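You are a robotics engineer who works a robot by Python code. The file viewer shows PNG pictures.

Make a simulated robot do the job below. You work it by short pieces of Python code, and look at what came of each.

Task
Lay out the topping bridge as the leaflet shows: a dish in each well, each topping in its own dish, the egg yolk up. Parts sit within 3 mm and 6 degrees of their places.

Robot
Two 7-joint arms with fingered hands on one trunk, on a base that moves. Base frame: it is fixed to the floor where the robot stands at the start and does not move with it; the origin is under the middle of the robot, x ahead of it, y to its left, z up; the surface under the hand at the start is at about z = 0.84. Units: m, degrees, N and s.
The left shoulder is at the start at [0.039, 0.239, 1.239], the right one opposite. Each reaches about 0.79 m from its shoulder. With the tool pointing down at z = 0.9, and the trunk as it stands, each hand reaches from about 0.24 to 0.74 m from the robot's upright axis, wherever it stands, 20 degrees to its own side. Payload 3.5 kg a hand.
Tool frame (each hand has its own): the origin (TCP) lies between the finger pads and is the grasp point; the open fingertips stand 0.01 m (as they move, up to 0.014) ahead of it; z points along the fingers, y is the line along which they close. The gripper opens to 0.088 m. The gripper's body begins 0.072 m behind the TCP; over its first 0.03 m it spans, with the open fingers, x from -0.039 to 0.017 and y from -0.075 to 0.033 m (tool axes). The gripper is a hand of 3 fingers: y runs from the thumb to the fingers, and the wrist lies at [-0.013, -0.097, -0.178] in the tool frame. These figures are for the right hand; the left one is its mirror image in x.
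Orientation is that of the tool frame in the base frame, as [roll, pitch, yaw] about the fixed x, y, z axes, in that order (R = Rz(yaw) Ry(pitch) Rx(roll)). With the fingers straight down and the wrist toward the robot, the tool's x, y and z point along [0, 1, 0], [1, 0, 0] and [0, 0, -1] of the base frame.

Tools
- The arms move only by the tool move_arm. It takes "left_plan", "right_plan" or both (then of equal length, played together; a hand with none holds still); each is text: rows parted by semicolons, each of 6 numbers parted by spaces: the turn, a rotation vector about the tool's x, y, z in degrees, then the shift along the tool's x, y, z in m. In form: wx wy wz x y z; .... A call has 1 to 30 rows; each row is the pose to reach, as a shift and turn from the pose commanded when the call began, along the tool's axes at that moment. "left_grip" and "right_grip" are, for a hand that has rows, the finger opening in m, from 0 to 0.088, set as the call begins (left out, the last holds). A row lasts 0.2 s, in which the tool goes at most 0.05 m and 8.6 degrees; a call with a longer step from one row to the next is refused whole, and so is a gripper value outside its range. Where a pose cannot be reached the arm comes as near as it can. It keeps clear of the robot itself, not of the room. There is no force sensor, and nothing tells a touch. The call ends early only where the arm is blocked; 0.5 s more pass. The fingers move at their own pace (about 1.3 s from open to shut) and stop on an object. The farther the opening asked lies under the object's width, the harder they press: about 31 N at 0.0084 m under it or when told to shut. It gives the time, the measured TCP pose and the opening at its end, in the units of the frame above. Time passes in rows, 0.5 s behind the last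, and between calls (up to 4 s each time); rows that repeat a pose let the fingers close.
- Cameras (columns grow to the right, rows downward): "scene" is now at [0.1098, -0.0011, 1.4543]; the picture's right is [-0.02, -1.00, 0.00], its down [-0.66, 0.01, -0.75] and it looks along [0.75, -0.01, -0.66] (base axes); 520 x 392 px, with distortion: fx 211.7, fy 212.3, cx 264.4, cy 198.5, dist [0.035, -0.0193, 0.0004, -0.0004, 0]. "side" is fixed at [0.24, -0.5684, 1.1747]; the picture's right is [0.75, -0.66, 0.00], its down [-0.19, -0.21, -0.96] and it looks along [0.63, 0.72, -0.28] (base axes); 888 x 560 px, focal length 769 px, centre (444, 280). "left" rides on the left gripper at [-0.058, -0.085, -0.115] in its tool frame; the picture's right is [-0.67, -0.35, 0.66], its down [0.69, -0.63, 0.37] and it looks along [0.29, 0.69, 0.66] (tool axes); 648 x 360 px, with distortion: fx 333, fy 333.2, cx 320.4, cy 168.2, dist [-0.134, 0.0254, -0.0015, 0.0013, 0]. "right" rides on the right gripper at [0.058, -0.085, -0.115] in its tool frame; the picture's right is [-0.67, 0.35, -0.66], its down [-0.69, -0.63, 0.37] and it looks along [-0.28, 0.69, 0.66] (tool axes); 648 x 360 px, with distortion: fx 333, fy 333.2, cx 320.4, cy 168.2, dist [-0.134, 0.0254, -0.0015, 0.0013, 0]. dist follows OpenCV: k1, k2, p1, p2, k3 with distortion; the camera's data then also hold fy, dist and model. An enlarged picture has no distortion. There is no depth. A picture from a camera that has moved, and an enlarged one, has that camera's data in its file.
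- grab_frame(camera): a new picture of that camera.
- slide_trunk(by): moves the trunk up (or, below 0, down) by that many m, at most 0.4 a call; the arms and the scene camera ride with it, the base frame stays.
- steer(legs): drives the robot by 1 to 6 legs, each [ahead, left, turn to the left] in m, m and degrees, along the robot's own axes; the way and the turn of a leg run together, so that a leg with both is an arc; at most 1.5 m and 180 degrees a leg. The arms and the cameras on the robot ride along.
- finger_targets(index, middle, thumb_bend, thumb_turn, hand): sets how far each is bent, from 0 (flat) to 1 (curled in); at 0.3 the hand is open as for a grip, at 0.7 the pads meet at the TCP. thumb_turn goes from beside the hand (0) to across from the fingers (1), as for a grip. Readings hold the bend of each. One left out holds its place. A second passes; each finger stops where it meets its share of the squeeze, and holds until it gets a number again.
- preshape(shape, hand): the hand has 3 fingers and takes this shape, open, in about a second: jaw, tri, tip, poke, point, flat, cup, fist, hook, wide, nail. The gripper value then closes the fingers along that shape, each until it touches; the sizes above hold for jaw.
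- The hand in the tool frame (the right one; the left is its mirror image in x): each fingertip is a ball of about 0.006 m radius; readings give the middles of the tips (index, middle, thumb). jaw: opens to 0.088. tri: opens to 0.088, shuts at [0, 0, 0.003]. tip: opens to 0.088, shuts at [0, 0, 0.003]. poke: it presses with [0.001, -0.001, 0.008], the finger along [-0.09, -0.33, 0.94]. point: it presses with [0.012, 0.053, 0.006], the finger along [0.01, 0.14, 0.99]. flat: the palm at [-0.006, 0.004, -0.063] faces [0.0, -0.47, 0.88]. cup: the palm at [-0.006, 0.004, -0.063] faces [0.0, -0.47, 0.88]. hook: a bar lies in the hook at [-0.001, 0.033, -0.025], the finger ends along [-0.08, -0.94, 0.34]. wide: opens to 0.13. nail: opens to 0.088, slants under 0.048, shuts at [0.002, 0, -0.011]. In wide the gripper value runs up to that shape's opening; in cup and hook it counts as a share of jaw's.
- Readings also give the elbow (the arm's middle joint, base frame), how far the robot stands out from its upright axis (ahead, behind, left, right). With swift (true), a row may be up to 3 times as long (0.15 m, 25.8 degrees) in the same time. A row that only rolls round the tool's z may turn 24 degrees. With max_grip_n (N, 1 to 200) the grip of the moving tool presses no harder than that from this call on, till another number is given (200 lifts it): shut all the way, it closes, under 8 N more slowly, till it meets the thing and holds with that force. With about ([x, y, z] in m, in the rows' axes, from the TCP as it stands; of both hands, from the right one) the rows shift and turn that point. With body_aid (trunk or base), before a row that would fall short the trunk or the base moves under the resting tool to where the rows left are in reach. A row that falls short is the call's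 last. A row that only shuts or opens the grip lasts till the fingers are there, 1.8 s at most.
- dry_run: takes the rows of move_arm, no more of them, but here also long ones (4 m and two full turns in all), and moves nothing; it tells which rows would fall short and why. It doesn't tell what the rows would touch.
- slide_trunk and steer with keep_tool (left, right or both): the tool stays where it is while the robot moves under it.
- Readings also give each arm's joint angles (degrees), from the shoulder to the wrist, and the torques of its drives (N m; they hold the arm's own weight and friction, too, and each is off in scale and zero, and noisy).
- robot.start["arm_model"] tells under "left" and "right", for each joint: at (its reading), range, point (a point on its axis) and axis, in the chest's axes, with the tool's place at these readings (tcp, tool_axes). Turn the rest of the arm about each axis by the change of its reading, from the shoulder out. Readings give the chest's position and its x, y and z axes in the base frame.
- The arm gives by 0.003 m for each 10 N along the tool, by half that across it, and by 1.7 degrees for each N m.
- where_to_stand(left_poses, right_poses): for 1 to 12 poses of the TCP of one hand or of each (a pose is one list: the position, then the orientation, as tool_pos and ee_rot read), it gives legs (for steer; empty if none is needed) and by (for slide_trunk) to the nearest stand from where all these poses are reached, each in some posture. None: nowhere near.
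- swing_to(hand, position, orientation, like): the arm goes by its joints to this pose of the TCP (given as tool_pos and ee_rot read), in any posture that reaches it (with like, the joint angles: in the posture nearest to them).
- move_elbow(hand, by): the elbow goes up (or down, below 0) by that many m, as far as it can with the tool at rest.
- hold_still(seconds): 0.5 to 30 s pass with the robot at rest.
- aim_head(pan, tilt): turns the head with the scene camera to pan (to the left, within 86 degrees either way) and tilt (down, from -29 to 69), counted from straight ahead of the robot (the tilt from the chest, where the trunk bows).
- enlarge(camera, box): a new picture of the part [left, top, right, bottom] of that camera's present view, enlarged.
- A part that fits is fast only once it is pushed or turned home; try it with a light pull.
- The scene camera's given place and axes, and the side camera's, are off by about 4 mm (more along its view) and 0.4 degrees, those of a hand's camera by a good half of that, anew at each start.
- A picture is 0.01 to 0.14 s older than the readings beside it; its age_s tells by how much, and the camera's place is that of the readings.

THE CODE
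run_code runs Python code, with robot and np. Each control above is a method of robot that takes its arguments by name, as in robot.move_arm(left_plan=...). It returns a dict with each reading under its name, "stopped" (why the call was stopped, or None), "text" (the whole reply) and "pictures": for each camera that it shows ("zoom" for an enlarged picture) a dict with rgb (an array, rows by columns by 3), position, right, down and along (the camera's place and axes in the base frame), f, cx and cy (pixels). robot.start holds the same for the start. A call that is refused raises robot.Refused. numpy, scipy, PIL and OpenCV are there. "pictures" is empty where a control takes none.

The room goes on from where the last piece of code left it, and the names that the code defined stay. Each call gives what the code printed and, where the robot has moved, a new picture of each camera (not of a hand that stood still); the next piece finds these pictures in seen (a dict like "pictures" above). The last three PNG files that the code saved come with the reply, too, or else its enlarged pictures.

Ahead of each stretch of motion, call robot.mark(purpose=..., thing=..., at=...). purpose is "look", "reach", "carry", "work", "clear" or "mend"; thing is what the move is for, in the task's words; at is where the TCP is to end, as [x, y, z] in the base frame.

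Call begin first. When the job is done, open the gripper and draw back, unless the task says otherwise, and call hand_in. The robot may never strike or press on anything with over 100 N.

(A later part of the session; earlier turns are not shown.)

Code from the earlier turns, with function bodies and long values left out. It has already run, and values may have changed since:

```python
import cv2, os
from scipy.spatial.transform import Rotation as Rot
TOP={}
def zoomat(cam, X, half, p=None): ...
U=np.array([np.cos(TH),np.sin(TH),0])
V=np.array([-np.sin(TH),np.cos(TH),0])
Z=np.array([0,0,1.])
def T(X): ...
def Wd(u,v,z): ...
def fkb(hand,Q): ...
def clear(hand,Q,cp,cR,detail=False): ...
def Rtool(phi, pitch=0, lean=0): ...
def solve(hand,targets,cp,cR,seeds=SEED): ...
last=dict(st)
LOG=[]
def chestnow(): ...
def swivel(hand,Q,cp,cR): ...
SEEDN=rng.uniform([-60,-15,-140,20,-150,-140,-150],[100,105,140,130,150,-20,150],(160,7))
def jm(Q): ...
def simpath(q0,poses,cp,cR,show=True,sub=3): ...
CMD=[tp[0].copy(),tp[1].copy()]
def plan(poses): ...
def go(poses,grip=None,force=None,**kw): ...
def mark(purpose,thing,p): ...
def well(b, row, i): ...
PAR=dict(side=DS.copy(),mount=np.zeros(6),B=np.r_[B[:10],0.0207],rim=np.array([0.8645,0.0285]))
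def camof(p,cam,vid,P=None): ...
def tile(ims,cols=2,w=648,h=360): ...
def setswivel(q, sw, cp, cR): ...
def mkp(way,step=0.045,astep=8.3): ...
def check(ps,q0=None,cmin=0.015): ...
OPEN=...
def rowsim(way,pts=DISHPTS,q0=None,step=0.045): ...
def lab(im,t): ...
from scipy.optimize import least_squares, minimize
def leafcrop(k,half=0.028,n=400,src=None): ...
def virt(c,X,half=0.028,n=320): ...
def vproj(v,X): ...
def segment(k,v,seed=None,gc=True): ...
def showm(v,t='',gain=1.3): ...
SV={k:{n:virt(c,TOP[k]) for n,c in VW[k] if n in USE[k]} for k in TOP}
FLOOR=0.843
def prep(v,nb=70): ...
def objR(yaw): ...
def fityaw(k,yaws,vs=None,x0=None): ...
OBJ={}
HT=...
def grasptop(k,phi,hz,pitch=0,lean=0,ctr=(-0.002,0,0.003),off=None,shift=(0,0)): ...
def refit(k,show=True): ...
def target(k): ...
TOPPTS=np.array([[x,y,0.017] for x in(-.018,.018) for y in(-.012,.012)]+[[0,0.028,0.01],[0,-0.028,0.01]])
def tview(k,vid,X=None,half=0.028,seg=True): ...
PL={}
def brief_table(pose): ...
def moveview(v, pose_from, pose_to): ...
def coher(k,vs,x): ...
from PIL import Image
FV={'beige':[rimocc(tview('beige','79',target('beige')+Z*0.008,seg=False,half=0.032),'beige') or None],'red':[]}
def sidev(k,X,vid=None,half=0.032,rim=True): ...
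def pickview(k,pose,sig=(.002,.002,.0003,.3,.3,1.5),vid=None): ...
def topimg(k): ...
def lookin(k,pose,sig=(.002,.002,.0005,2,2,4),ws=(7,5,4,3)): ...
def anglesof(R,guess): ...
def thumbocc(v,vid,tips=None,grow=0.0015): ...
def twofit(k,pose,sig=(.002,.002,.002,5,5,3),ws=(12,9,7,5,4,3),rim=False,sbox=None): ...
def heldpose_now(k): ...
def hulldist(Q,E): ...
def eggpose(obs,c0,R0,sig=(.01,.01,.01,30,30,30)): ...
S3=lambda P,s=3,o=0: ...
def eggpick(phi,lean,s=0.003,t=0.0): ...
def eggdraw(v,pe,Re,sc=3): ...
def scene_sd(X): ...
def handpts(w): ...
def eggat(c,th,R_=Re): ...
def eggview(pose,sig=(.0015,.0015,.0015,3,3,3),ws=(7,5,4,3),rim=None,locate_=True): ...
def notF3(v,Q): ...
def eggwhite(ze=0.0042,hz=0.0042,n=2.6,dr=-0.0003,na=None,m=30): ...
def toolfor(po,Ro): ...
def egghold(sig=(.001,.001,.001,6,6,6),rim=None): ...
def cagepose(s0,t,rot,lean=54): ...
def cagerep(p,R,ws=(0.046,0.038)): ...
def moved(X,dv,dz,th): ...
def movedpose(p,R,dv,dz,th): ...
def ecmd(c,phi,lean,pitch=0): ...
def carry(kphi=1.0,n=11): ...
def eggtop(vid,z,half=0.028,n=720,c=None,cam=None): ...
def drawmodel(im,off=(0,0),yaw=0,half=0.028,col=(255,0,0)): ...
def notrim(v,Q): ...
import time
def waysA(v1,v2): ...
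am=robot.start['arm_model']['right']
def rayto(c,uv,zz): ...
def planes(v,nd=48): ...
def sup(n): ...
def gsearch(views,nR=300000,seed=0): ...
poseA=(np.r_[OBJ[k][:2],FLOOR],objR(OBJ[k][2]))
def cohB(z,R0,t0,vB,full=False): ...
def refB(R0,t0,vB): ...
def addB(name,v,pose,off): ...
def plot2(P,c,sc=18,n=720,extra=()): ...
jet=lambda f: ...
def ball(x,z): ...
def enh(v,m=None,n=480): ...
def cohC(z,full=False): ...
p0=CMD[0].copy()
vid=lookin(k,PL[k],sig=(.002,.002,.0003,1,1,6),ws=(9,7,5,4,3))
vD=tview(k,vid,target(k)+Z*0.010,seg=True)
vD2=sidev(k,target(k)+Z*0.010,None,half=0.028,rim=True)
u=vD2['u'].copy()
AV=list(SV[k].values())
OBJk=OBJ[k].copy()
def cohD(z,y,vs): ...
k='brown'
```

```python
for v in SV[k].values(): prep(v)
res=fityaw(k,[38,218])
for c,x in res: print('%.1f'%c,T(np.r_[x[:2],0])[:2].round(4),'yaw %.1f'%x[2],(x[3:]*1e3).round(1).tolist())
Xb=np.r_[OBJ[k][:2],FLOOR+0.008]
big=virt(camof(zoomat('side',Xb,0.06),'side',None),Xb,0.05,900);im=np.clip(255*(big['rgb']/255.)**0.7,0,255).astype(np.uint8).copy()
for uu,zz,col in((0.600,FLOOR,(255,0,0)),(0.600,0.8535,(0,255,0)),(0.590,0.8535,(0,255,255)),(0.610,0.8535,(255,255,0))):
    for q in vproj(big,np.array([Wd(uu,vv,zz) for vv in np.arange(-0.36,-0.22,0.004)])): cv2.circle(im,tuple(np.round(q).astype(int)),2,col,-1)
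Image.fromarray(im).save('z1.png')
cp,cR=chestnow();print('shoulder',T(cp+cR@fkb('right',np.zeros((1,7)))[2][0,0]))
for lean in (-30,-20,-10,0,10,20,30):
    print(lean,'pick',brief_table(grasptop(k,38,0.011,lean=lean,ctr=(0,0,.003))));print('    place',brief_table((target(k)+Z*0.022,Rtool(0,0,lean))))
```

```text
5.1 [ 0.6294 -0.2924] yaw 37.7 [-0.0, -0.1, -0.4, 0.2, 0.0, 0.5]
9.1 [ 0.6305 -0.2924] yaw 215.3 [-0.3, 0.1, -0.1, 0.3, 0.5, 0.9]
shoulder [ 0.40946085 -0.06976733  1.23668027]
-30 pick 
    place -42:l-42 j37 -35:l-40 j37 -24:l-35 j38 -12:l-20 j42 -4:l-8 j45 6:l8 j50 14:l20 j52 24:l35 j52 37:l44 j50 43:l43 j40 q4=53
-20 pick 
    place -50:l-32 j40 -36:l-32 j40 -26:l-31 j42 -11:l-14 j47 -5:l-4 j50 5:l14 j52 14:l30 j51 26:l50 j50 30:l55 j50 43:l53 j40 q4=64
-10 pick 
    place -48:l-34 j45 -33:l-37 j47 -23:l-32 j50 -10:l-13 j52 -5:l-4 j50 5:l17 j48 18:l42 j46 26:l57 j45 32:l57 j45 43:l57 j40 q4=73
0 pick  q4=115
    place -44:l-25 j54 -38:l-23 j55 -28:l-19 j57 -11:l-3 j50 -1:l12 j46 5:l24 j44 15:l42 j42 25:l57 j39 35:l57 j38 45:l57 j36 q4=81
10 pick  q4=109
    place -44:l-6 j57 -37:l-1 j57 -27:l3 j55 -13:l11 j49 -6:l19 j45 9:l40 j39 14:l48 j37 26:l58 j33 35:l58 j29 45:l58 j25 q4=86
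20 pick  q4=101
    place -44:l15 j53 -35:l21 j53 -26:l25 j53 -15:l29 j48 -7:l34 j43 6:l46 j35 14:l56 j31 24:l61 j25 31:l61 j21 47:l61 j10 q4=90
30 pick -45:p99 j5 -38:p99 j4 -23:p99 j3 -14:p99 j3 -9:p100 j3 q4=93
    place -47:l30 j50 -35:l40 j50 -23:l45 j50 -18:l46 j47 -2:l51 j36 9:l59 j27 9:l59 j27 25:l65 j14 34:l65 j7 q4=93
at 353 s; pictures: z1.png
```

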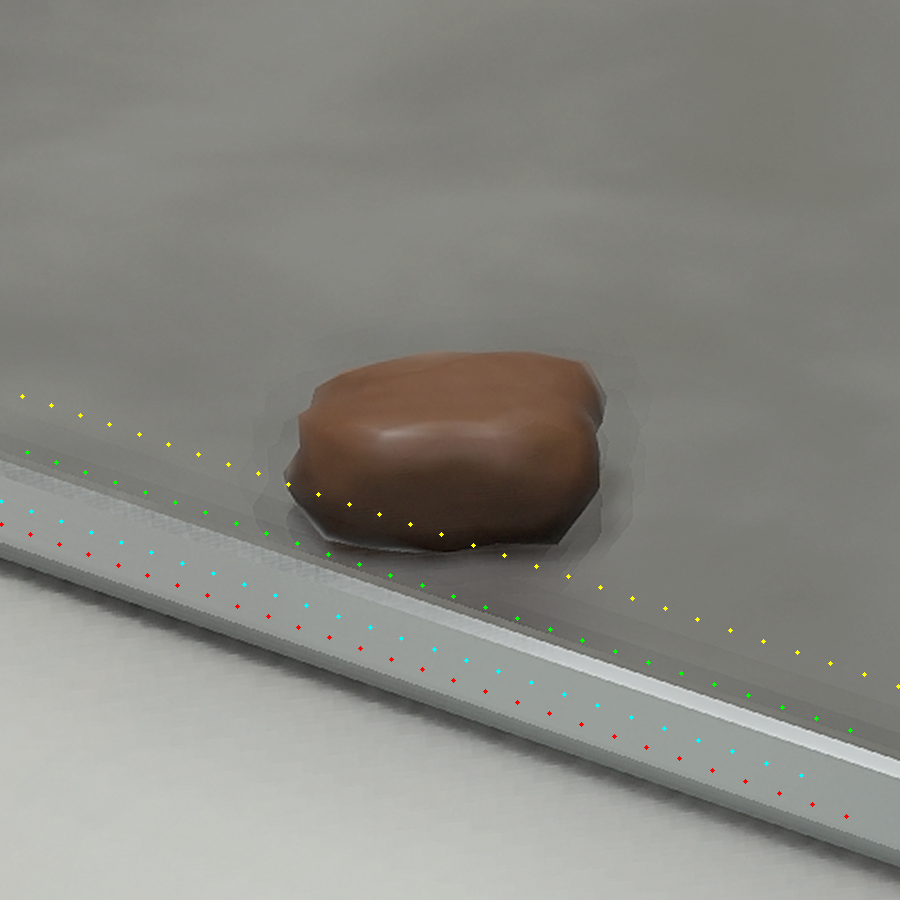

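```python
print(np.array(am['range']).tolist())
def allsol(pose,cp_=None,cR_=None,top=6):
    cp_=cp if cp_ is None else cp_;cR_=cR if cR_ is None else cR_
    Q,c=solve('right',[pose],cp_,cR_,SEEDN);q=Q[0][c[0]>-0.5]
    if not len(q): print('   none');return
    D=clear('right',q,cp_,cR_,True);ks=[n for n in D if n!='table'];A_=np.array([D[n] for n in ks]);cc=A_.min(0);s=swivel('right',q,cp_,cR_);J=jm(q);seen_=[]
    for j in np.argsort(-np.minimum(J,25)-np.minimum(cc,0.05)*500):
        if all(np.abs(q[j]-q[i]).max()>40 for i in seen_):
            seen_.append(j);print('   ',q[j].round(0),'sw %.0f jm %.0f %s %.0f'%(s[j],J[j],ks[A_[:,j].argmin()],cc[j]*1e3))
        if len(seen_)>=top:break
for phi,lean in ((38,0),(38,15),(38,30),(218,0),(218,-15),(218,15)):
    print('pick',phi,lean);allsol(grasptop(k,phi,0.011,lean=lean,ctr=(0,0,.003)),top=4)
for lean in (-15,0,15):
    print('place 180',lean);allsol((target(k)+Z*0.022,Rtool(180,0,lean)),top=4)
def rpy(R): return Rot.from_matrix(R).as_euler('xyz',degrees=True).round(2).tolist()
pk,Rk=grasptop(k,38,0.011,ctr=(0,0,.003))
r=robot.where_to_stand(right_poses=[pk.round(4).tolist()+rpy(Rk),(target(k)+Z*0.022).round(4).tolist()+rpy(Rtool(0))]);print(r['text'][:600])
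```

```text
[[-66.0, 170.0], [-23.0, 147.0], [-147.0, 147.0], [2.0, 144.0], [-164.0, 164.0], [-164.0, 164.0], [-172.0, 172.0]]
pick 38 0
    [ -28.   73. -116.  116.  -15. -131. -132.] sw 171 jm 28 leaf 116
    [ -24.   72. -122.  116.   69.  136.  -49.] sw 175 jm 25 leaf 109
    [ -61.   75.  -74.  116.  -41. -103. -156.] sw 148 jm 5 shelf 133
    [  -9.  -20.  143.  115.  111. -132.  -26.] sw -63 jm 3 rtable 144
pick 38 15
    [ -34.   73. -111.  106.  -30. -127. -121.] sw 167 jm 32 leaf 126
    [ -28.   71. -119.  106.   58.  134.  -34.] sw 172 jm 28 leaf 117
    [ -16.  -14.  139.  105.  128. -152.   -3.] sw -64 jm 8 rtable 132
    [-63.  73. -72. 106.  62. 100. -19.] sw 145 jm 3 pillar 133
pick 38 30
    [ -35.   68. -112.   93.  -34. -134. -101.] sw 168 jm 30 pillar 99
    [ -34.   68. -113.   93.   46.  136.  -21.] sw 169 jm 28 pillar 99
    [ -26.  -13.  126.   93.  141. -155.    9.] sw -56 jm 9 pillar 99
    [ -59.  -19.   76.   93.  134. -100.  -25.] sw -15 jm 4 pillar 99
pick 218 0
    [129. 119. 116. 114. -29.  12. -33.] sw 124 jm 28 shelf 69
    [  -0.  102. -120.  122.   24.   10.  -82.] sw 131 jm 22 shelf 75
    [-43. 103. -72. 122. -21.   9. -36.] sw 124 jm 22 shelf 65
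    [   6.  101. -127.  122. -143.  -10.   96.] sw 133 jm 20 shelf 77
pick 218 -15
    [ -22.  100. -101.  113.   16.   31.  -96.] sw 132 jm 31 shelf 79
    [124. 122. 117. 104.  -3.  31. -80.] sw 125 jm 25 shelf 76
    [  -4.   99. -121.  112. -139.  -33.   93.] sw 137 jm 25 shelf 87
    [-57.  99. -60. 113.   1.  29. -80.] sw 124 jm 9 shelf 68
pick 218 15
    [ 123.  121.  128.  121.   74.  -23. -109.] sw 117 jm 19 shelf 71
    [  14.  100. -129.  128.   47.  -12.  -80.] sw 129 jm 16 shelf 82
    [  10.  101. -125.  128. -137.   13.   91.] sw 128 jm 16 shelf 81
    [ -47.  101.  -61.  128.   71.  -22. -101.] sw 117 jm 16 shelf 68
place 180 -15
   none
place 180 0
   none
place 180 15
   none
legs: []
by: -0.1
at 353 s; pictures: scene, side
```

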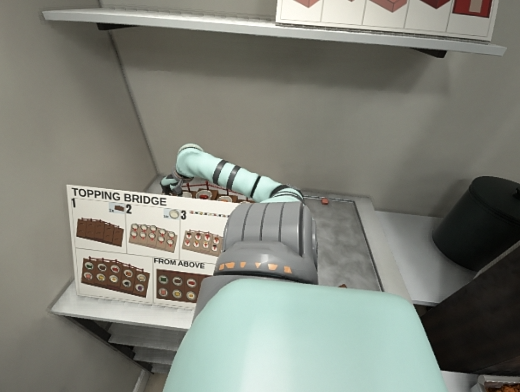

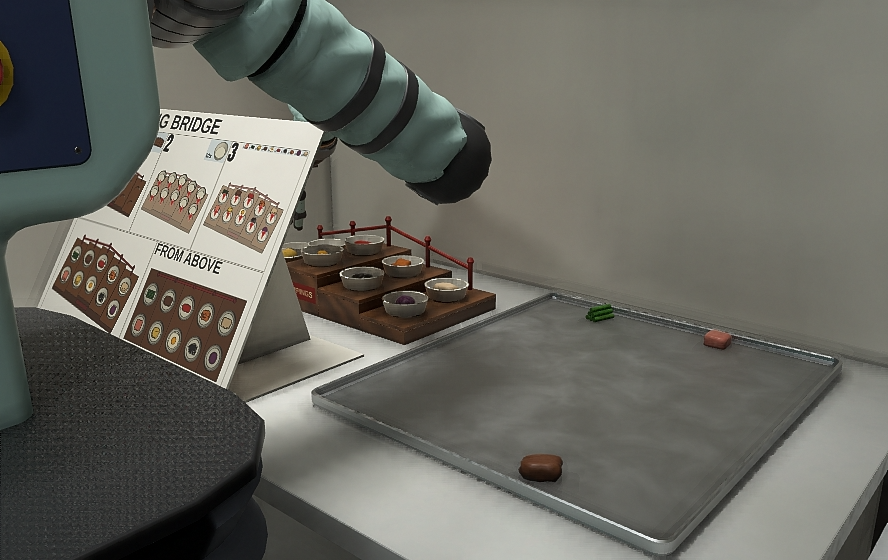

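```python
def wayB(lean,ph1=55):
    pk,Rk=grasptop(k,38,0.011,lean=lean,ctr=(0,0,.003))
    return pk,Rk,[tuple(CMD),(Wd(0.845,0.17,0.972),Rtool(70,0,lean*0.15)),(Wd(0.81,-0.05,0.955),Rtool(ph1,0,lean*0.55)),(Wd(0.69,-0.24,0.915),Rtool(42,0,lean*0.95)),(pk+Z*0.032+U*0.004,Rk),(pk+Z*0.015,Rk)]
for lean in (20,25,30,35):
    pk,Rk,way=wayB(lean);ps,qq=rowsim(way,OPEN);print('  jm',jm(qq).min().round(0),robot.dry_run(right_plan=plan(ps+[(pk,Rk)]))['text'].split('\n')[0][:300])
    Q,c=solve('right',[(pk,Rk)],cp,cR,SEEDN);q=Q[0][c[0]>-0.5];q=q[(q[:,2]>0)&(q[:,5]<0)&(q[:,1]<40)];s=swivel('right',q,cp,cR);o=np.argsort(s)[::max(1,len(s)//6)]
    print('  ',[(int(s[j]),int(jm(q[j:j+1])[0])) for j in o])
```

```text
16 rows q [-64. -21.  72. 104. 126. -89. -30.] sw -13 leaf [48, 52, 55, 53, 47, 48, 69, 100, 134, 163, 170, 182, 182, 182, 182, 182] {} gap 0.030
  jm 2.0 every row is in reach
   [(-65, 3), (-65, 3), (-65, 3), (-64, 3), (-64, 5), (-61, 8), (-58, 7), (-54, 4), (-50, 3)]
16 rows q [-63. -21.  74. 100. 131. -95. -27.] sw -13 leaf [49, 53, 57, 55, 50, 53, 74, 105, 140, 164, 172, 182, 182, 182, 182, 182] {} gap 0.030
  jm 2.0 every row is in reach
   [(-62, 3), (-62, 3), (-62, 3), (-61, 5), (-55, 7), (-50, 5), (-45, 3), (-43, 3)]
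16 rows q [-62. -19.  74.  96. 135. -99. -24.] sw -13 leaf [49, 54, 58, 57, 53, 57, 78, 110, 145, 165, 173, 182, 182, 182, 182, 182] {} gap 0.031
  jm 2.0 every row is in reach
   [(-59, 3), (-59, 3), (-46, 6), (-38, 4), (-23, 3), (-9, 3), (-9, 3)]
16 rows q [ -62.  -17.   73.   91.  140. -103.  -22.] sw -12 leaf [49, 55, 60, 59, 56, 61, 84, 116, 151, 166, 173, 182, 182, 182, 182, 182] {} gap 0.031
  jm 2.0 every row is in reach
   [(-56, 3), (-56, 3), (-45, 7), (-37, 6), (-23, 5), (-8, 3), (-8, 3)]
at 353 s; pictures: scene, side
```

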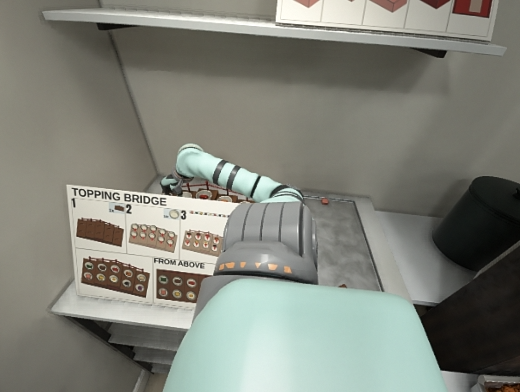

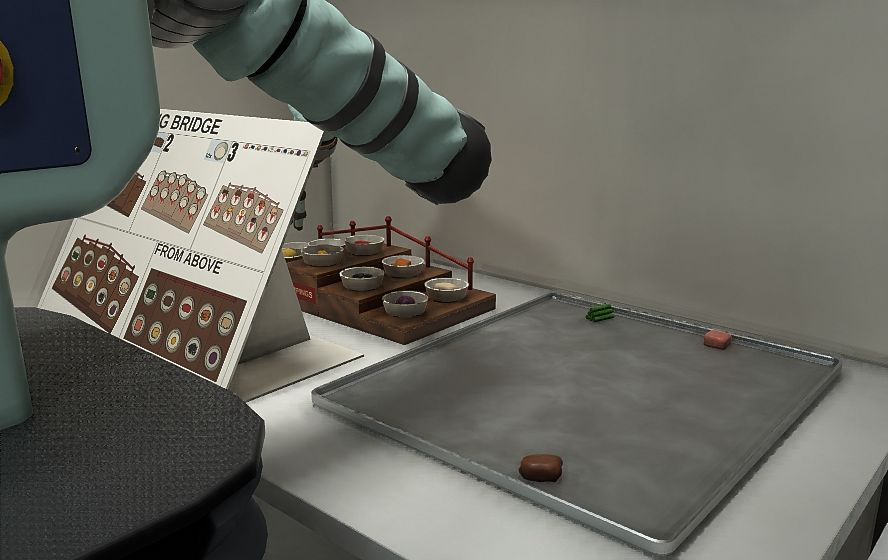

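```python
print(OPEN.shape,OPEN.min(0),OPEN.max(0),TOPPTS.min(0),TOPPTS.max(0)); print(PAR['B'])
print(np.unique(OPEN.round(3),axis=0).tolist() if len(OPEN)<150 else '')
s=robot.grab_frame(camera='side')['pictures']['side'];Xr=Wd(0.946,0.196,0.93)
big=virt(camof(zoomat('side',Xr,0.16),'side',None),Xr,0.13,1000);im=np.clip(255*(big['rgb']/255.)**0.7,0,255).astype(np.uint8).copy()
for vv in np.arange(0.0,0.40,0.02):
    for zz in np.arange(0.90,0.981,0.01):
        q=vproj(big,Wd(0.946,vv,zz)[None])[0];cv2.circle(im,tuple(np.round(q).astype(int)),2,(0,255,255) if abs(zz-0.95)<1e-4 or abs(vv-0.2)<1e-4 else (0,0,255),-1)
Image.fromarray(im).save('z1.png')
```

```text
(3, 3) [-0.009 -0.042  0.011] [0.005 0.042 0.011] [-0.018 -0.028  0.01 ] [0.018 0.028 0.017]
[0.76703262 0.10831783 0.14476767 0.83822551 0.0778988  0.17982835 0.02181935 0.01801483 0.04286468 0.12086975 0.021096  ]
[[-0.009, 0.042, 0.011], [0.0, -0.042, 0.011], [0.005, 0.042, 0.011]]
at 353 s; pictures: z1.png
```

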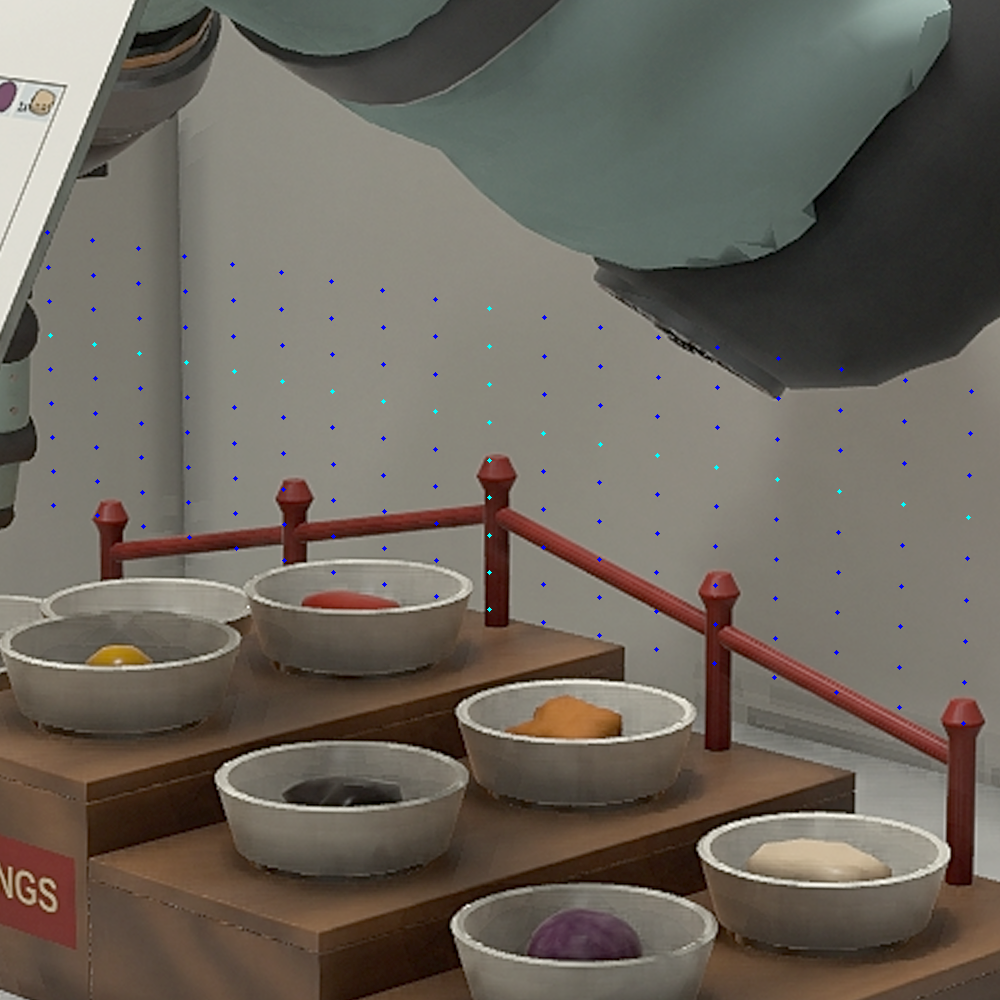

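```python
OBJ[k]=res[0][1];refit(k)
pk,Rk,way=wayB(28);ps,qq=rowsim(way,OPEN)
if check(ps):
    mark('reach','brown topping',pk);r=go(ps,grip=0.033,force=8)
    if r['stopped'] is None:
        vid,pose=pickview(k,(np.r_[OBJ[k][:2],FLOOR],objR(OBJ[k][2])))
```

```text
brown cost 5.1 [ 0.6294 -0.2925] yaw 37.5 {'side': [-0.1, -0.0], '0z': [-0.4, 0.3], '18z': [-0.0, 0.5]}
16 rows q [-62. -20.  74.  97. 133. -98. -25.] sw -13 leaf [49, 54, 58, 56, 52, 55, 77, 108, 143, 165, 172, 182, 182, 182, 182, 182] {} gap 0.030
16 rows; pred q [-62. -20.  74.  97. 133. -98. -25.] sw -13 jm 2 {'leaf': 0.049, 'table': 0.026} every row is in reach
t 359.2 stop None | TCP(uvz) [ 0.6327 -0.2941  0.8746] phi 38.0 zax [-0.289  0.37  -0.883] w 0.0315 | q [-34.6, 70.3, -114.2, 96.5, 44.6, 137.1, -24.5] elb [ 0.734 -0.206  1.161] chest z 1.2376
EXTRA {"right joints allow a turn about the tool's z of": [130.0, -210.0]}
   err mm [1.4 0.3 1.4] deg [-0.  0. -0.] swivel 169 leaf 0.129 tips [[0.0002, 0.0217, 0.0041], [-0.0063, -0.0032, -0.0397], [0.0002, -0.0225, 0.0019]]
view 163 no bridge in view; true-cmd [ 0.9  0.5 -1.3]
  edge fit brown d(uvz) mm [-0.4 -0.2 -0. ] rot [-0.   0.  -0.3] | n 103 med 0.15 mean 0.02 sd [0.2 0.2 0.3] [0.3 0.3 1. ]
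tips in object frame [[23.5, -0.5, 25.4], [-20.7, -2.1, 27.4]] object in tool frame [-5.4 -1.8 16.3]
at 359 s; pictures: scene, right, side, z1.png
```

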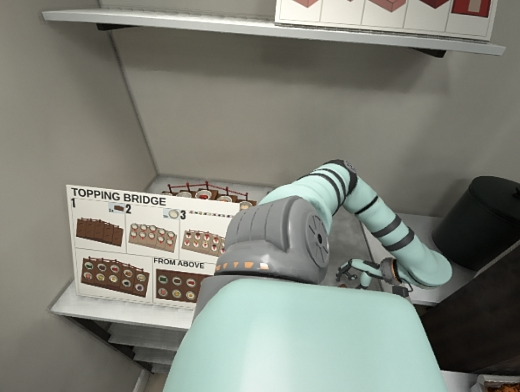

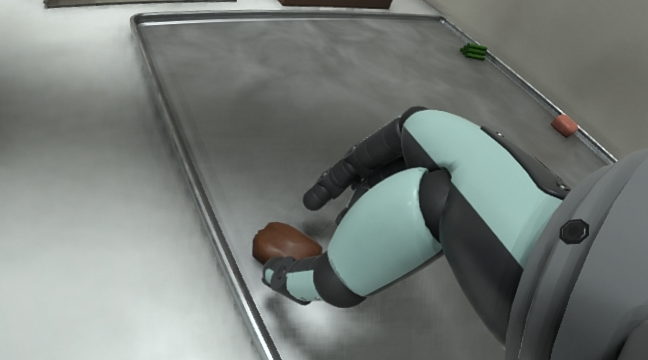

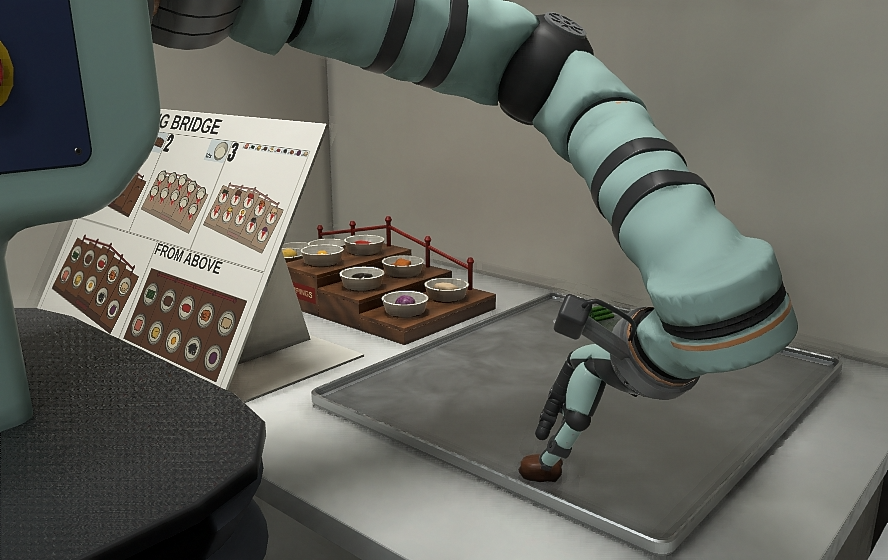

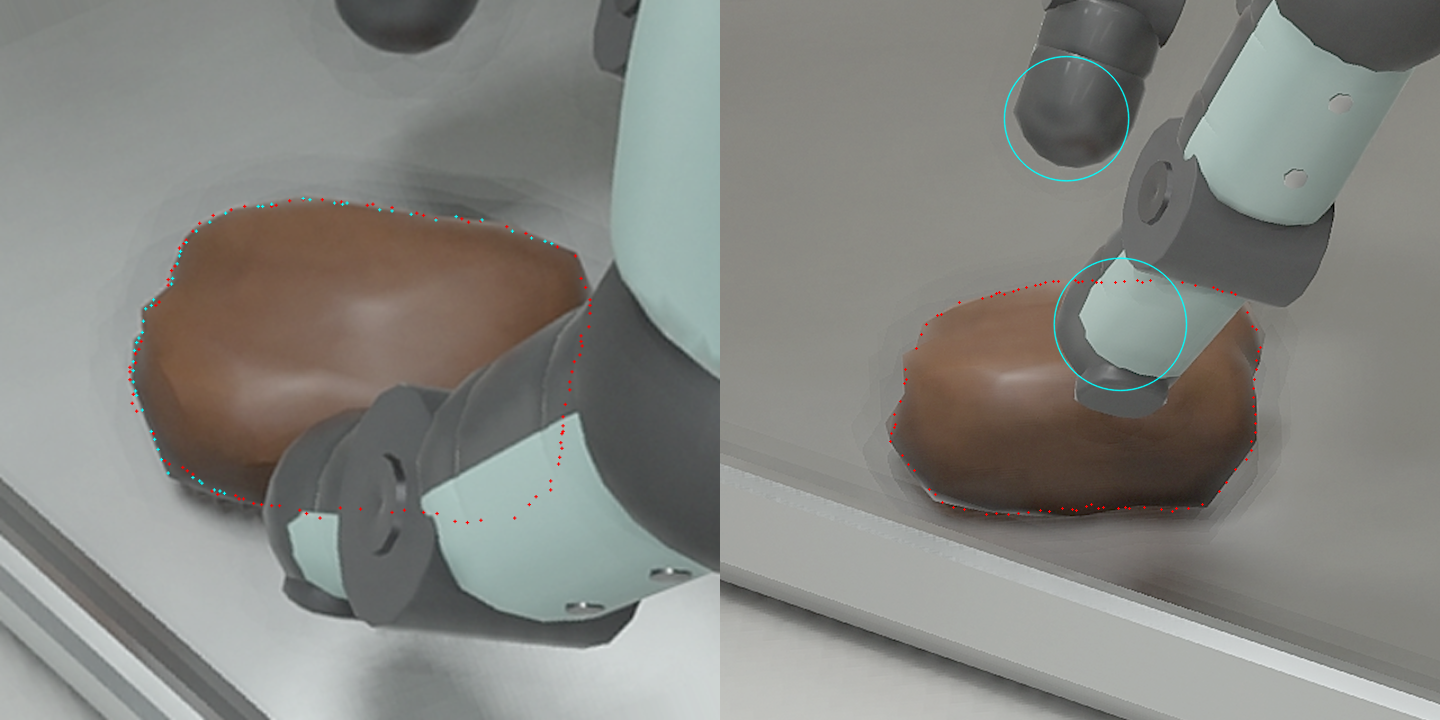

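```python
cp,cR=chestnow();q0=np.array(last['right_joint angles'])
print(LOG[-1].get('text','')[:1500])
for sw in (150,130,110,90,70,50,30,0):
    q1,z1=setswivel(q0,sw,cp,cR);D=clear('right',q1[None],cp,cR,True);print(sw,q1.round(0),'sw %.0f'%swivel('right',q1[None],cp,cR)[0],round(z1,3),{n:round(float(v[0]),3) for n,v in D.items() if v[0]<0.1})
```

```text
time_s: 359.2
left_tool_pos: [-0.0115, 0.1868, 0.8405]
left_ee_rot: [179.8, 0.2, -172.2]
left_width: 0.0878
left_shape: jaw
left_bend: [0.3, 0.3, 0.3, 0.97]
left_fingertips: [[-0.0047, 0.0493, 0.0013], [0.0093, 0.0492, 0.0033], [0.0004, -0.0499, 0.0013]]
left_joint angles: [-23.8, 13.5, -14.2, 135.9, 23.1, -83.9, 38.5]
left_joint torques: [0.39, 0.39, 0.07, 4.54, -0.21, 0.15, 0.22]
left_elbow: [-0.0375, -0.1895, 0.967]
right_tool_pos: [0.6675, -0.2032, 0.8746]
right_ee_rot: [180.0, -28.0, 136.0]
right_width: 0.0315
right_shape: tip
right_bend: [0.54, 0.93, 0.55, 1.0]
right_fingertips: [[0.0002, 0.0217, 0.0041], [-0.0063, -0.0032, -0.0397], [0.0002, -0.0225, 0.0019]]
right_joint angles: [-34.6, 70.3, -114.2, 96.5, 44.6, 137.1, -24.5]
right_joint torques: [-9.72, 11.46, -1.37, 1.58, -0.07, -0.03, -0.04]
right_elbow: [0.7551, -0.1014, 1.1613]
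right joints allow a turn about the tool's z of: [130.0, -210.0]
trunk travel left (down, up): [-0.313, 0.141]
robot x, y, heading: [0.2477, -0.0573, 98.0]
stands out: [0.342, 0.384, 0.355, 0.566]
chest position: [0.2477, -0.0723, 1.2376]
chest axes: [[-0.1391, 0.9888, -0.0532], [-0.9903, -0.1392, 0.0009], [-0.0065, 0.0529, 0.9986]]
head pan, tilt: [-84.0, 41.9]
150 [-57.  72. -83.  97.  48. 113. -10.] sw 150 1.216 {'table': 0.028}
130 [-62.  72. -74.  97.  48. 107.  -7.] sw 145 1.229 {'table': 0.028}
110 [-62.  72. -74.  97.  48. 107.  -7.] sw 145 1.229 {'table': 0.028}
90 [-62.  72. -74.  97.  48. 107.  -7.] sw 145 1.229 {'table': 0.028}
70 [-62.  72. -74.  97.  48. 107.  -7.] sw 145 1.229 {'table': 0.028}
50 [-62.  72. -74.  97.  48. 107.  -7.] sw 145 1.229 {'table': 0.028}
30 [-62.  72. -74.  97.  48. 107.  -7.] sw 145 1.229 {'table': 0.028}
0 [-62.  72. -74.  97.  48. 107.  -7.] sw 145 1.229 {'table': 0.028}
at 359 s; pictures: none, as the robot has not moved
```

```python
def simshow(way,q0,pts=TOPPTS,full=False):
    ps=mkp(way);qq=simpath(q0,ps,cp,cR,show=False);D=clear('right',qq,cp,cR,True);s=swivel('right',qq,cp,cR)
    pp,RR,P,_=fkb('right',qq);err=np.linalg.norm(cp+pp@cR.T-np.array([p for p,_ in ps]),axis=1)
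    for i in (range(len(ps)) if full else list(range(0,len(ps),3))+[len(ps)-1]):
        n=min((n for n in D if n!='table'),key=lambda n:D[n][i]);print('  ',T(ps[i][0]).round(3),qq[i].round(0),'sw %.0f jm %.0f %s %.0f err %.1f'%(s[i],jm(qq[i:i+1])[0],n,D[n][i]*1e3,err[i]*1e3),'elb',T(cp+cR@P[i,3]).round(2))
    return ps,qq
plB=(target(k)+Z*0.04,Rtool(0,0,28))
w=[tuple(CMD),(Wd(0.66,-0.28,0.91),Rtool(38,0,28)),(Wd(0.82,-0.12,0.97),Rtool(35,0,28)),(Wd(0.885,0.12,0.985),Rtool(20,0,28)),(plB[0]+Z*0.03-V*0.02,Rtool(3,0,28)),plB]
ps,qq=simshow(w,q0)
r=robot.dry_run(right_plan=plan(ps));print({a:b for a,b in r.items() if a not in('pictures',)})
```

```text
[ 0.644 -0.289  0.892] [ -35.   74. -115.  100.   43.  137.  -24.] sw 167 jm 27 pillar 109 err 0.1 elb [ 0.75 -0.2   1.18]
   [ 0.734 -0.224  0.945] [ -22.   94. -124.  107.   48.  129.   -5.] sw 154 jm 23 shelf 96 err 0.1 elb [ 0.77 -0.12  1.25]
   [ 0.815 -0.129  0.969] [  -6.  114. -122.  110.   62.   98.   26.] sw 129 jm 25 shelf 43 err 0.1 elb [ 0.76 -0.08  1.34]
   [ 0.86 -0.01  0.98] [   1.  127. -103.  115.   83.   62.   46.] sw 103 jm 20 shelf 49 err 0.1 elb [ 0.73 -0.07  1.4 ]
   [0.885 0.116 0.985] [  5. 128. -81. 114. 118.  33.  42.] sw 81 jm 19 shelf 45 err 0.1 elb [ 0.73 -0.06  1.4 ]
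   [0.893 0.24  0.958] [-60. 142. -16. 100. 162.  30.  43.] sw 93 jm 2 leaf 63 err 1.8 elb [0.7  0.08 1.37]
   [0.894 0.274 0.921] [-64. 145.  -9.  91. 162.  29.  54.] sw 91 jm 2 leaf 64 err 77.1 elb [0.69 0.09 1.36]
{'stopped': None, 'text': 'right hand would fall short: row 17, 18 (row 17: joint 1, 2, 5 at its end (1 is at the shoulder); short by 0.014 m and 2.0 degrees; another posture of the arm reaches the last pose; with body_aid the robot looks for a place from which the rows are in reach)\nright fingertips at the last pose, as now bent (base frame): [[0.869, 0.401, 0.918], [0.848, 0.371, 0.953], [0.824, 0.394, 0.919]]', 'right hand would fall short': 'row 17, 18 (row 17: joint 1, 2, 5 at its end (1 is at the shoulder); short by 0.014 m and 2.0 degrees; another posture of the arm reaches the last pose; with body_aid the robot looks for a place from which the rows are in reach)', 'right fingertips at the last pose, as now bent (base frame)': [[0.869, 0.401, 0.918], [0.848, 0.371, 0.953], [0.824, 0.394, 0.919]]}
at 359 s; pictures: scene, side
```

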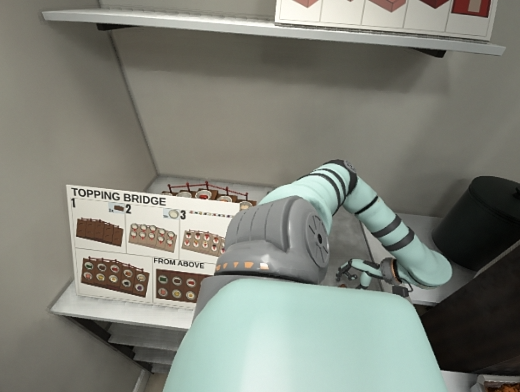

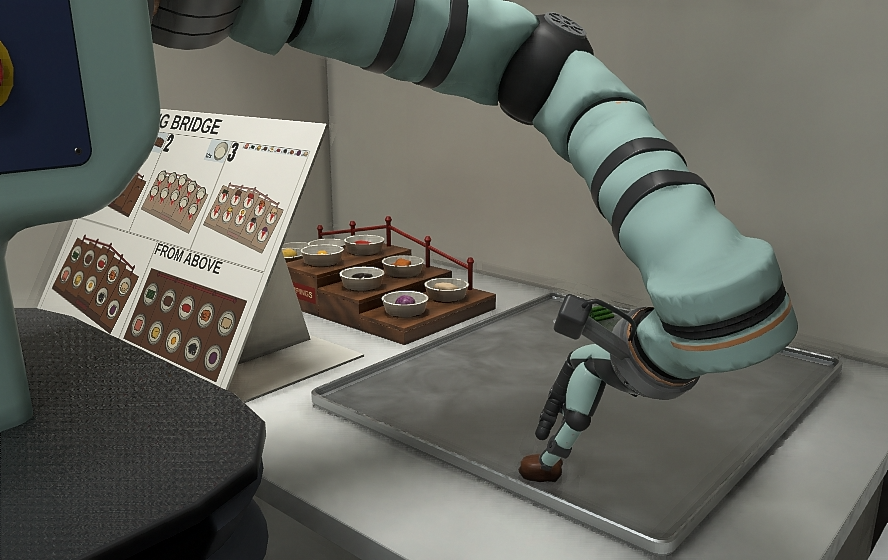

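```python
s0=robot.start['pictures']['side']['rgb'].astype(float);s1=robot.grab_frame(camera='side')['pictures']['side']['rgb'].astype(float)
def eg(a): 
    g=cv2.GaussianBlur(np.log(a.mean(2)+8),(0,0),0.8);return np.clip(np.hypot(*np.gradient(g))*2500,0,255)
Image.fromarray(cv2.resize(np.dstack([eg(s0),eg(s1),eg(s1)]).astype(np.uint8),None,fx=1.6,fy=1.6)).save('z1.png')
import glob,os
fs=sorted(glob.glob('**/*scene*.png',recursive=True),key=os.path.getmtime);print(len(fs),fs[-3:])
sc1=robot.grab_frame(camera='scene')['pictures']['scene']['rgb'].astype(float)
Image.fromarray(cv2.resize(sc1.astype(np.uint8),None,fx=2,fy=2,interpolation=cv2.INTER_CUBIC)).save('z2.png')
```

```text
170 ['pics/1080_scene.png', 'pics/2074_scene.png', 'pics/930_scene.png']
at 359 s; pictures: z1.png, z2.png
```

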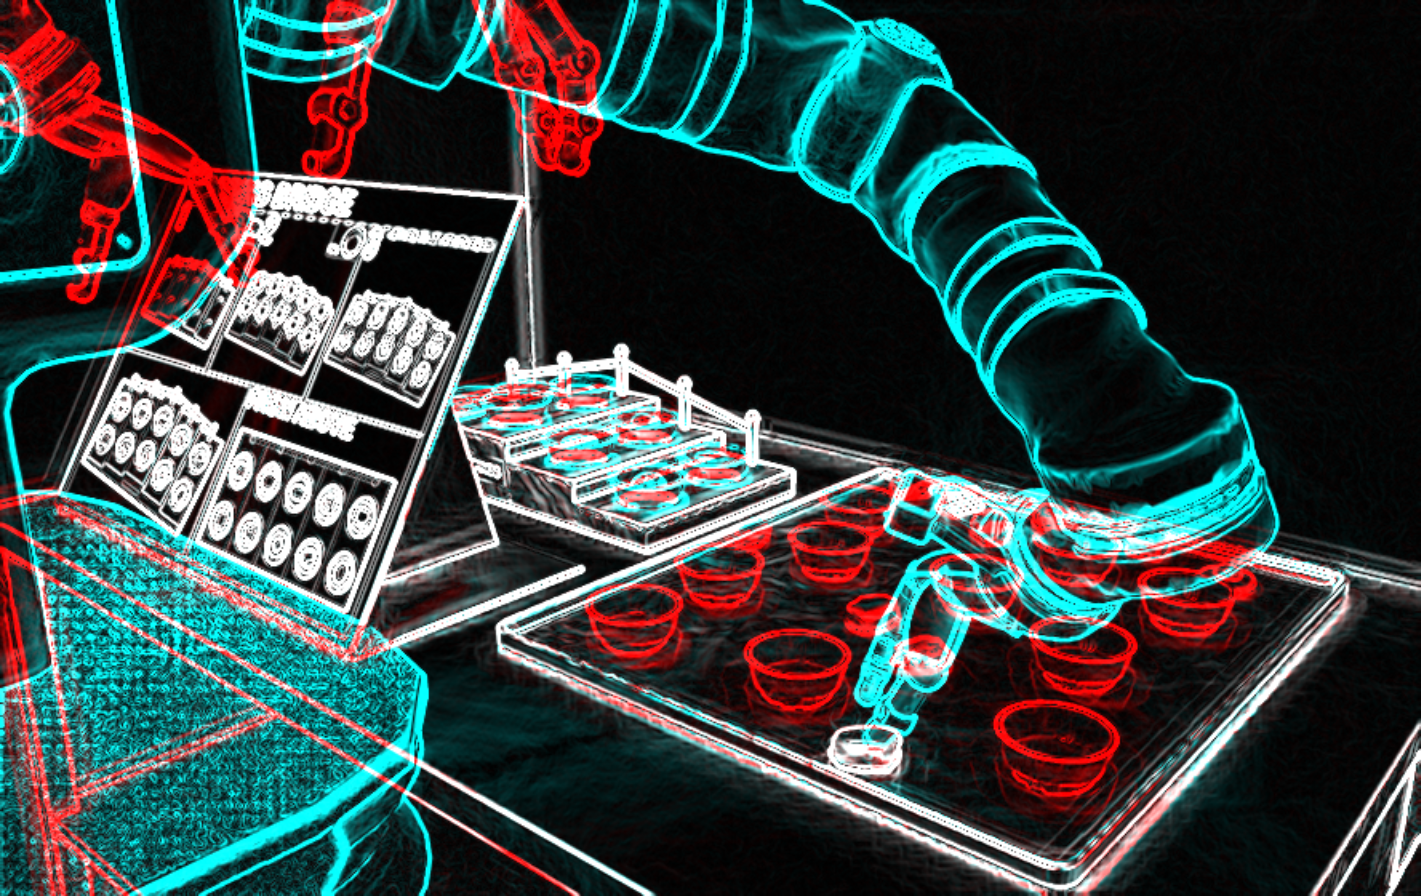

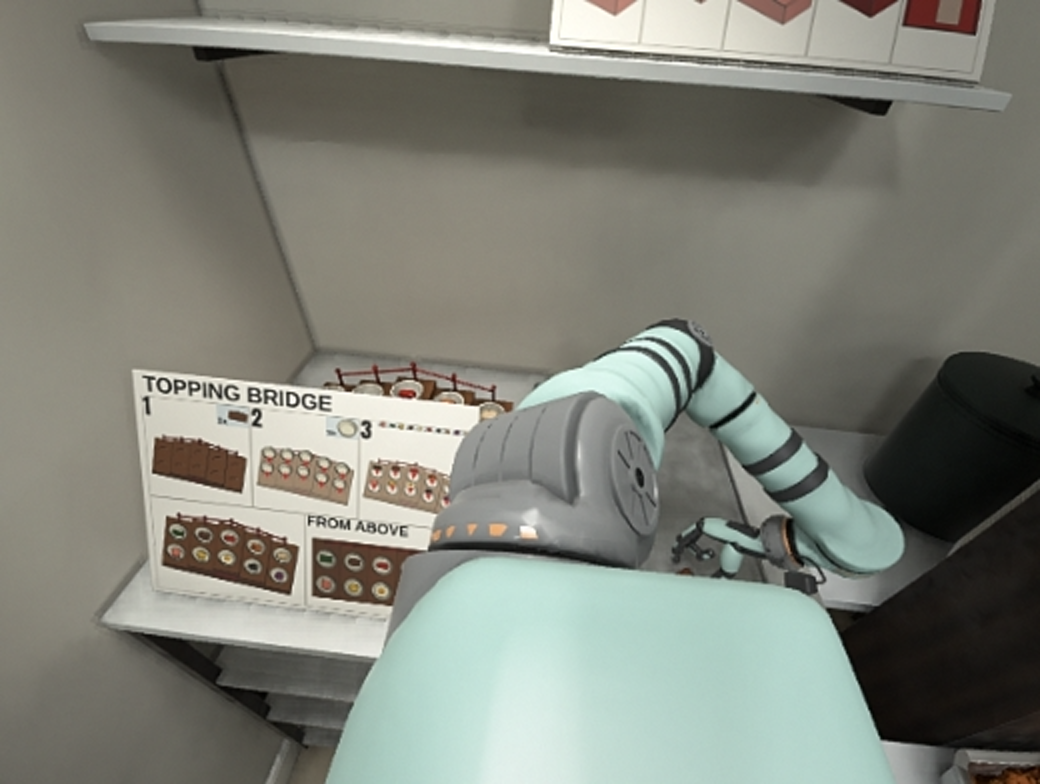

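```python
def fkw(Q):
    p,R,P,_=fkb('right',Q);return cp+p@cR.T,cR@R
def normsol(pose,sws):
    Q,c=solve('right',[pose],cp,cR,SEEDN);q=Q[0][c[0]>-0.5];q=q[(q[:,5]<0)&(q[:,1]<112)&(jm(q)>8)&(q[:,2]>-30)]
    if not len(q):return []
    s=swivel('right',q,cp,cR);o=[]
    for t in sws:
        j=np.argmin(abs(s-t))
        if abs(s[j]-t)<8:o.append(q[j])
    return o
starts=[]
for w_ in ([(0.66,-0.28,0.91,38,28),(0.72,-0.24,0.97,38,28)],[(0.66,-0.28,0.91,38,28),(0.80,-0.17,0.98,38,28)],[(0.66,-0.28,0.91,38,28),(0.80,-0.17,0.98,70,10)],[(0.66,-0.28,0.91,38,28),(0.80,-0.17,0.98,38,0)],[(0.66,-0.28,0.91,38,28),(0.78,-0.2,0.98,90,0)],[(0.66,-0.28,0.91,38,28),(0.80,-0.17,0.97,38,28),(0.85,-0.03,0.985,50,15)]):
    ps=mkp([tuple(CMD)]+[(Wd(*a[:3]),Rtool(a[3],0,a[4])) for a in w_]);qq=simpath(q0,ps,cp,cR,show=False);starts.append((w_[-1],qq[-1]));print(w_[-1],qq[-1].round(0),'sw %.0f'%swivel('right',qq[-1:],cp,cR)[0])
ends=[]
for e in [(0.86,-0.08,1.0,25,28),(0.87,0.05,1.02,25,28),(0.87,0.05,1.02,55,15),(0.875,0.17,1.02,20,28),(0.87,0.17,1.02,55,15),(0.86,-0.08,1.0,60,10)]:
    for q in normsol((Wd(*e[:3]),Rtool(e[3],0,e[4])),(-20,5,30)): ends.append((e,q))
out=[]
for s_,qa in starts:
    for e,qb in ends:
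        Q=qa+(qb-qa)*np.linspace(0,1,40)[:,None];p,R=fkw(Q);a,b=p[0],p[-1];t=np.clip((p-a)@(b-a)/((b-a)@(b-a)),0,1);dev=np.linalg.norm(p-a-t[:,None]*(b-a),axis=1).max()
        D=clear('right',Q,cp,cR,True);n=min(D,key=lambda n:D[n].min());out.append((dev,s_,e,qb.round(0),p[:,2].min(),n,D[n].min(),np.degrees(np.arccos(-R[:,2,2])).max()))
for o in sorted(out,key=lambda o:o[0])[:14]: print('%.3f'%o[0],o[1],o[2],o[3],'zmin %.3f %s %.3f tilt %.0f'%o[4:])
```

```text
(0.72, -0.24, 0.97, 38, 28) [ -29.   95. -121.  108.   40.  135.  -11.] sw 156
(0.8, -0.17, 0.98, 38, 28) [ -13.  110. -124.  107.   54.  112.   17.] sw 139
(0.8, -0.17, 0.98, 70, 10) [ -15.  117. -117.  107.   48.   98.   -4.] sw 132
(0.8, -0.17, 0.98, 38, 0) [ -12.  124. -117.  127.   83.   80.    1.] sw 127
(0.78, -0.2, 0.98, 90, 0) [ -21.  114. -116.  107.   42.  103.  -31.] sw 137
(0.85, -0.03, 0.985, 50, 15) [  -2.  130. -101.  113.   70.   61.   35.] sw 104
code342:21: RuntimeWarning: invalid value encountered in arccos
  D=clear('right',Q,cp,cR,True);n=min(D,key=lambda n:D[n].min());out.append((dev,s_,e,qb.round(0),p[:,2].min(),n,D[n].min(),np.degrees(np.arccos(-R[:,2,2])).max()))
0.208 (0.85, -0.03, 0.985, 50, 15) (0.87, 0.17, 1.02, 55, 15) [-57.  73.  47. 101. 101. -48.  35.] zmin 0.856 table 0.004 tilt 22
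0.226 (0.8, -0.17, 0.98, 70, 10) (0.87, 0.17, 1.02, 55, 15) [-57.  73.  47. 101. 101. -48.  35.] zmin 0.808 table -0.038 tilt 17
0.228 (0.78, -0.2, 0.98, 90, 0) (0.87, 0.17, 1.02, 55, 15) [-57.  73.  47. 101. 101. -48.  35.] zmin 0.801 table -0.046 tilt nan
0.234 (0.72, -0.24, 0.97, 38, 28) (0.87, 0.17, 1.02, 55, 15) [-57.  73.  47. 101. 101. -48.  35.] zmin 0.795 table -0.055 tilt 35
0.237 (0.8, -0.17, 0.98, 38, 28) (0.87, 0.17, 1.02, 55, 15) [-57.  73.  47. 101. 101. -48.  35.] zmin 0.805 table -0.045 tilt 32
0.237 (0.85, -0.03, 0.985, 50, 15) (0.87, 0.17, 1.02, 55, 15) [-37.  60.  49. 102.  95. -73.  39.] zmin 0.853 leaf 0.001 tilt 23
0.249 (0.8, -0.17, 0.98, 38, 0) (0.87, 0.17, 1.02, 55, 15) [-57.  73.  47. 101. 101. -48.  35.] zmin 0.823 table -0.034 tilt nan
0.263 (0.85, -0.03, 0.985, 50, 15) (0.875, 0.17, 1.02, 20, 28) [-53.  64.  45. 112.  67. -55.  95.] zmin 0.852 leaf -0.029 tilt 37
0.267 (0.8, -0.17, 0.98, 70, 10) (0.87, 0.17, 1.02, 55, 15) [-37.  60.  49. 102.  95. -73.  39.] zmin 0.795 table -0.051 tilt 19
0.269 (0.78, -0.2, 0.98, 90, 0) (0.87, 0.17, 1.02, 55, 15) [-37.  60.  49. 102.  95. -73.  39.] zmin 0.786 table -0.063 tilt nan
0.278 (0.78, -0.2, 0.98, 90, 0) (0.875, 0.17, 1.02, 20, 28) [-53.  64.  45. 112.  67. -55.  95.] zmin 0.805 table -0.044 tilt nan
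0.278 (0.8, -0.17, 0.98, 70, 10) (0.875, 0.17, 1.02, 20, 28) [-53.  64.  45. 112.  67. -55.  95.] zmin 0.811 table -0.044 tilt 36
0.281 (0.72, -0.24, 0.97, 38, 28) (0.875, 0.17, 1.02, 20, 28) [-53.  64.  45. 112.  67. -55.  95.] zmin 0.818 leaf -0.070 tilt 55
0.283 (0.85, -0.03, 0.985, 50, 15) (0.875, 0.17, 1.02, 20, 28) [-41.  55.  47. 113.  70. -69.  88.] zmin 0.851 leaf -0.045 tilt 36
at 359 s; pictures: none, as the robot has not moved
```

```python
p_,R_,P_,A_=fkb('right',q0[None]); print('links',np.linalg.norm(P_[0,3]-P_[0,1]),np.linalg.norm(P_[0,5]-P_[0,3]),'axis7 in tool',(R_[0].T@A_[0,6]).round(2))
def lw(a): return (Wd(*a[:3]),Rtool(*a[3:]))
t0=time.time();out=[]
for ph in (45,60,75,90):
  for pi in (0,12,25):
    for le in (0,14,28):
      for e in ((0.87,0.05,0.97),(0.88,0.16,0.98)):
        ps=mkp([tuple(CMD),lw((0.66,-0.28,0.91,38,0,28)),lw((0.80,-0.14,0.945,(38+ph)/2,pi/2,(28+le)/2)),lw(e+(ph,pi,le))])
        qq=simpath(q0,ps,cp,cR,show=False,sub=2);D=clear('right',qq,cp,cR,True);n=min((n for n in D if n!='table'),key=lambda n:D[n].min())
        print(ph,pi,le,e[1],qq[-1].round(0),'sw %.0f jm %.0f %s %.0f'%(swivel('right',qq[-1:],cp,cR)[0],jm(qq).min(),n,D[n].min()*1e3)) if qq[-1,5]<12 else None
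print(time.time()-t0)
```

```text
links 0.3025464981041242 0.2873443930482563 axis7 in tool [-0.   0.6  0.8]
60 0 0 0.16 [  3. 127. -65. 106. 111.   8.  18.] sw 70 jm 16 shelf 36
15.40178656578064
at 359 s; pictures: none, as the robot has not moved
```

```python
def pathX(ph,pi,le,v2=0.25,z2=0.985,u2=0.885):
    return [tuple(CMD),lw((0.66,-0.28,0.91,38,0,28)),lw((0.79,-0.14,0.945,(38+ph)/2+3,pi/2,(28+le)/2)),lw((0.865,0.08,0.972,ph,pi,le*0.8+4)),lw((u2,v2,z2,ph,pi,le))]
for ph in (45,52,58,64,72):
  for pi in (-8,0,8):
    for le in (-12,0,10):
        ps=mkp(pathX(ph,pi,le));qq=simpath(q0,ps,cp,cR,show=False,sub=2);D=clear('right',qq,cp,cR,True);n=min((n for n in D if n!='table'),key=lambda n:D[n].min())
        if qq[-1,5]<0:
            q1,z1=setswivel(qq[-1],25,cp,cR)
            print(ph,pi,le,len(ps),qq[-1].round(0),'sw %.0f jm %.0f %s %.0f'%(swivel('right',qq[-1:],cp,cR)[0],jm(qq).min(),n,D[n].min()*1e3),'step %.0f'%abs(np.diff(qq,axis=0)).max(),'->',q1.round(0),robot.dry_run(right_plan=plan(ps))['text'][:22])
```

```text
45 -8 -12 16 [-56. 145. -18.  88. 159.  -7.  19.] sw 93 jm 2 leaf 45 step 19 -> [-56. 145. -18.  88. 159.  -7.  19.] every row is in reach

45 -8 0 16 [-45. 129.  -9.  87. 120. -18.  47.] sw 68 jm 14 shelf 37 step 18 -> [-62. 112.  27.  86.  99. -38.  61.] every row is in reach

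52 -8 -12 16 [-54. 145. -16.  88. 155.  -6.  11.] sw 90 jm 2 shelf 45 step 19 -> [-54. 145. -16.  88. 155.  -6.  11.] every row is in reach

58 -8 -12 16 [-52. 143. -15.  89. 144.  -6.  12.] sw 86 jm 4 shelf 42 step 18 -> [-62. 114.  28.  88.  91. -40.  54.] every row is in reach

64 -8 -12 16 [-48. 136. -12.  89. 126.  -9.  21.] sw 77 jm 11 shelf 38 step 19 -> [-61. 113.  26.  88.  93. -37.  44.] every row is in reach
at 359 s; pictures: scene, side
```

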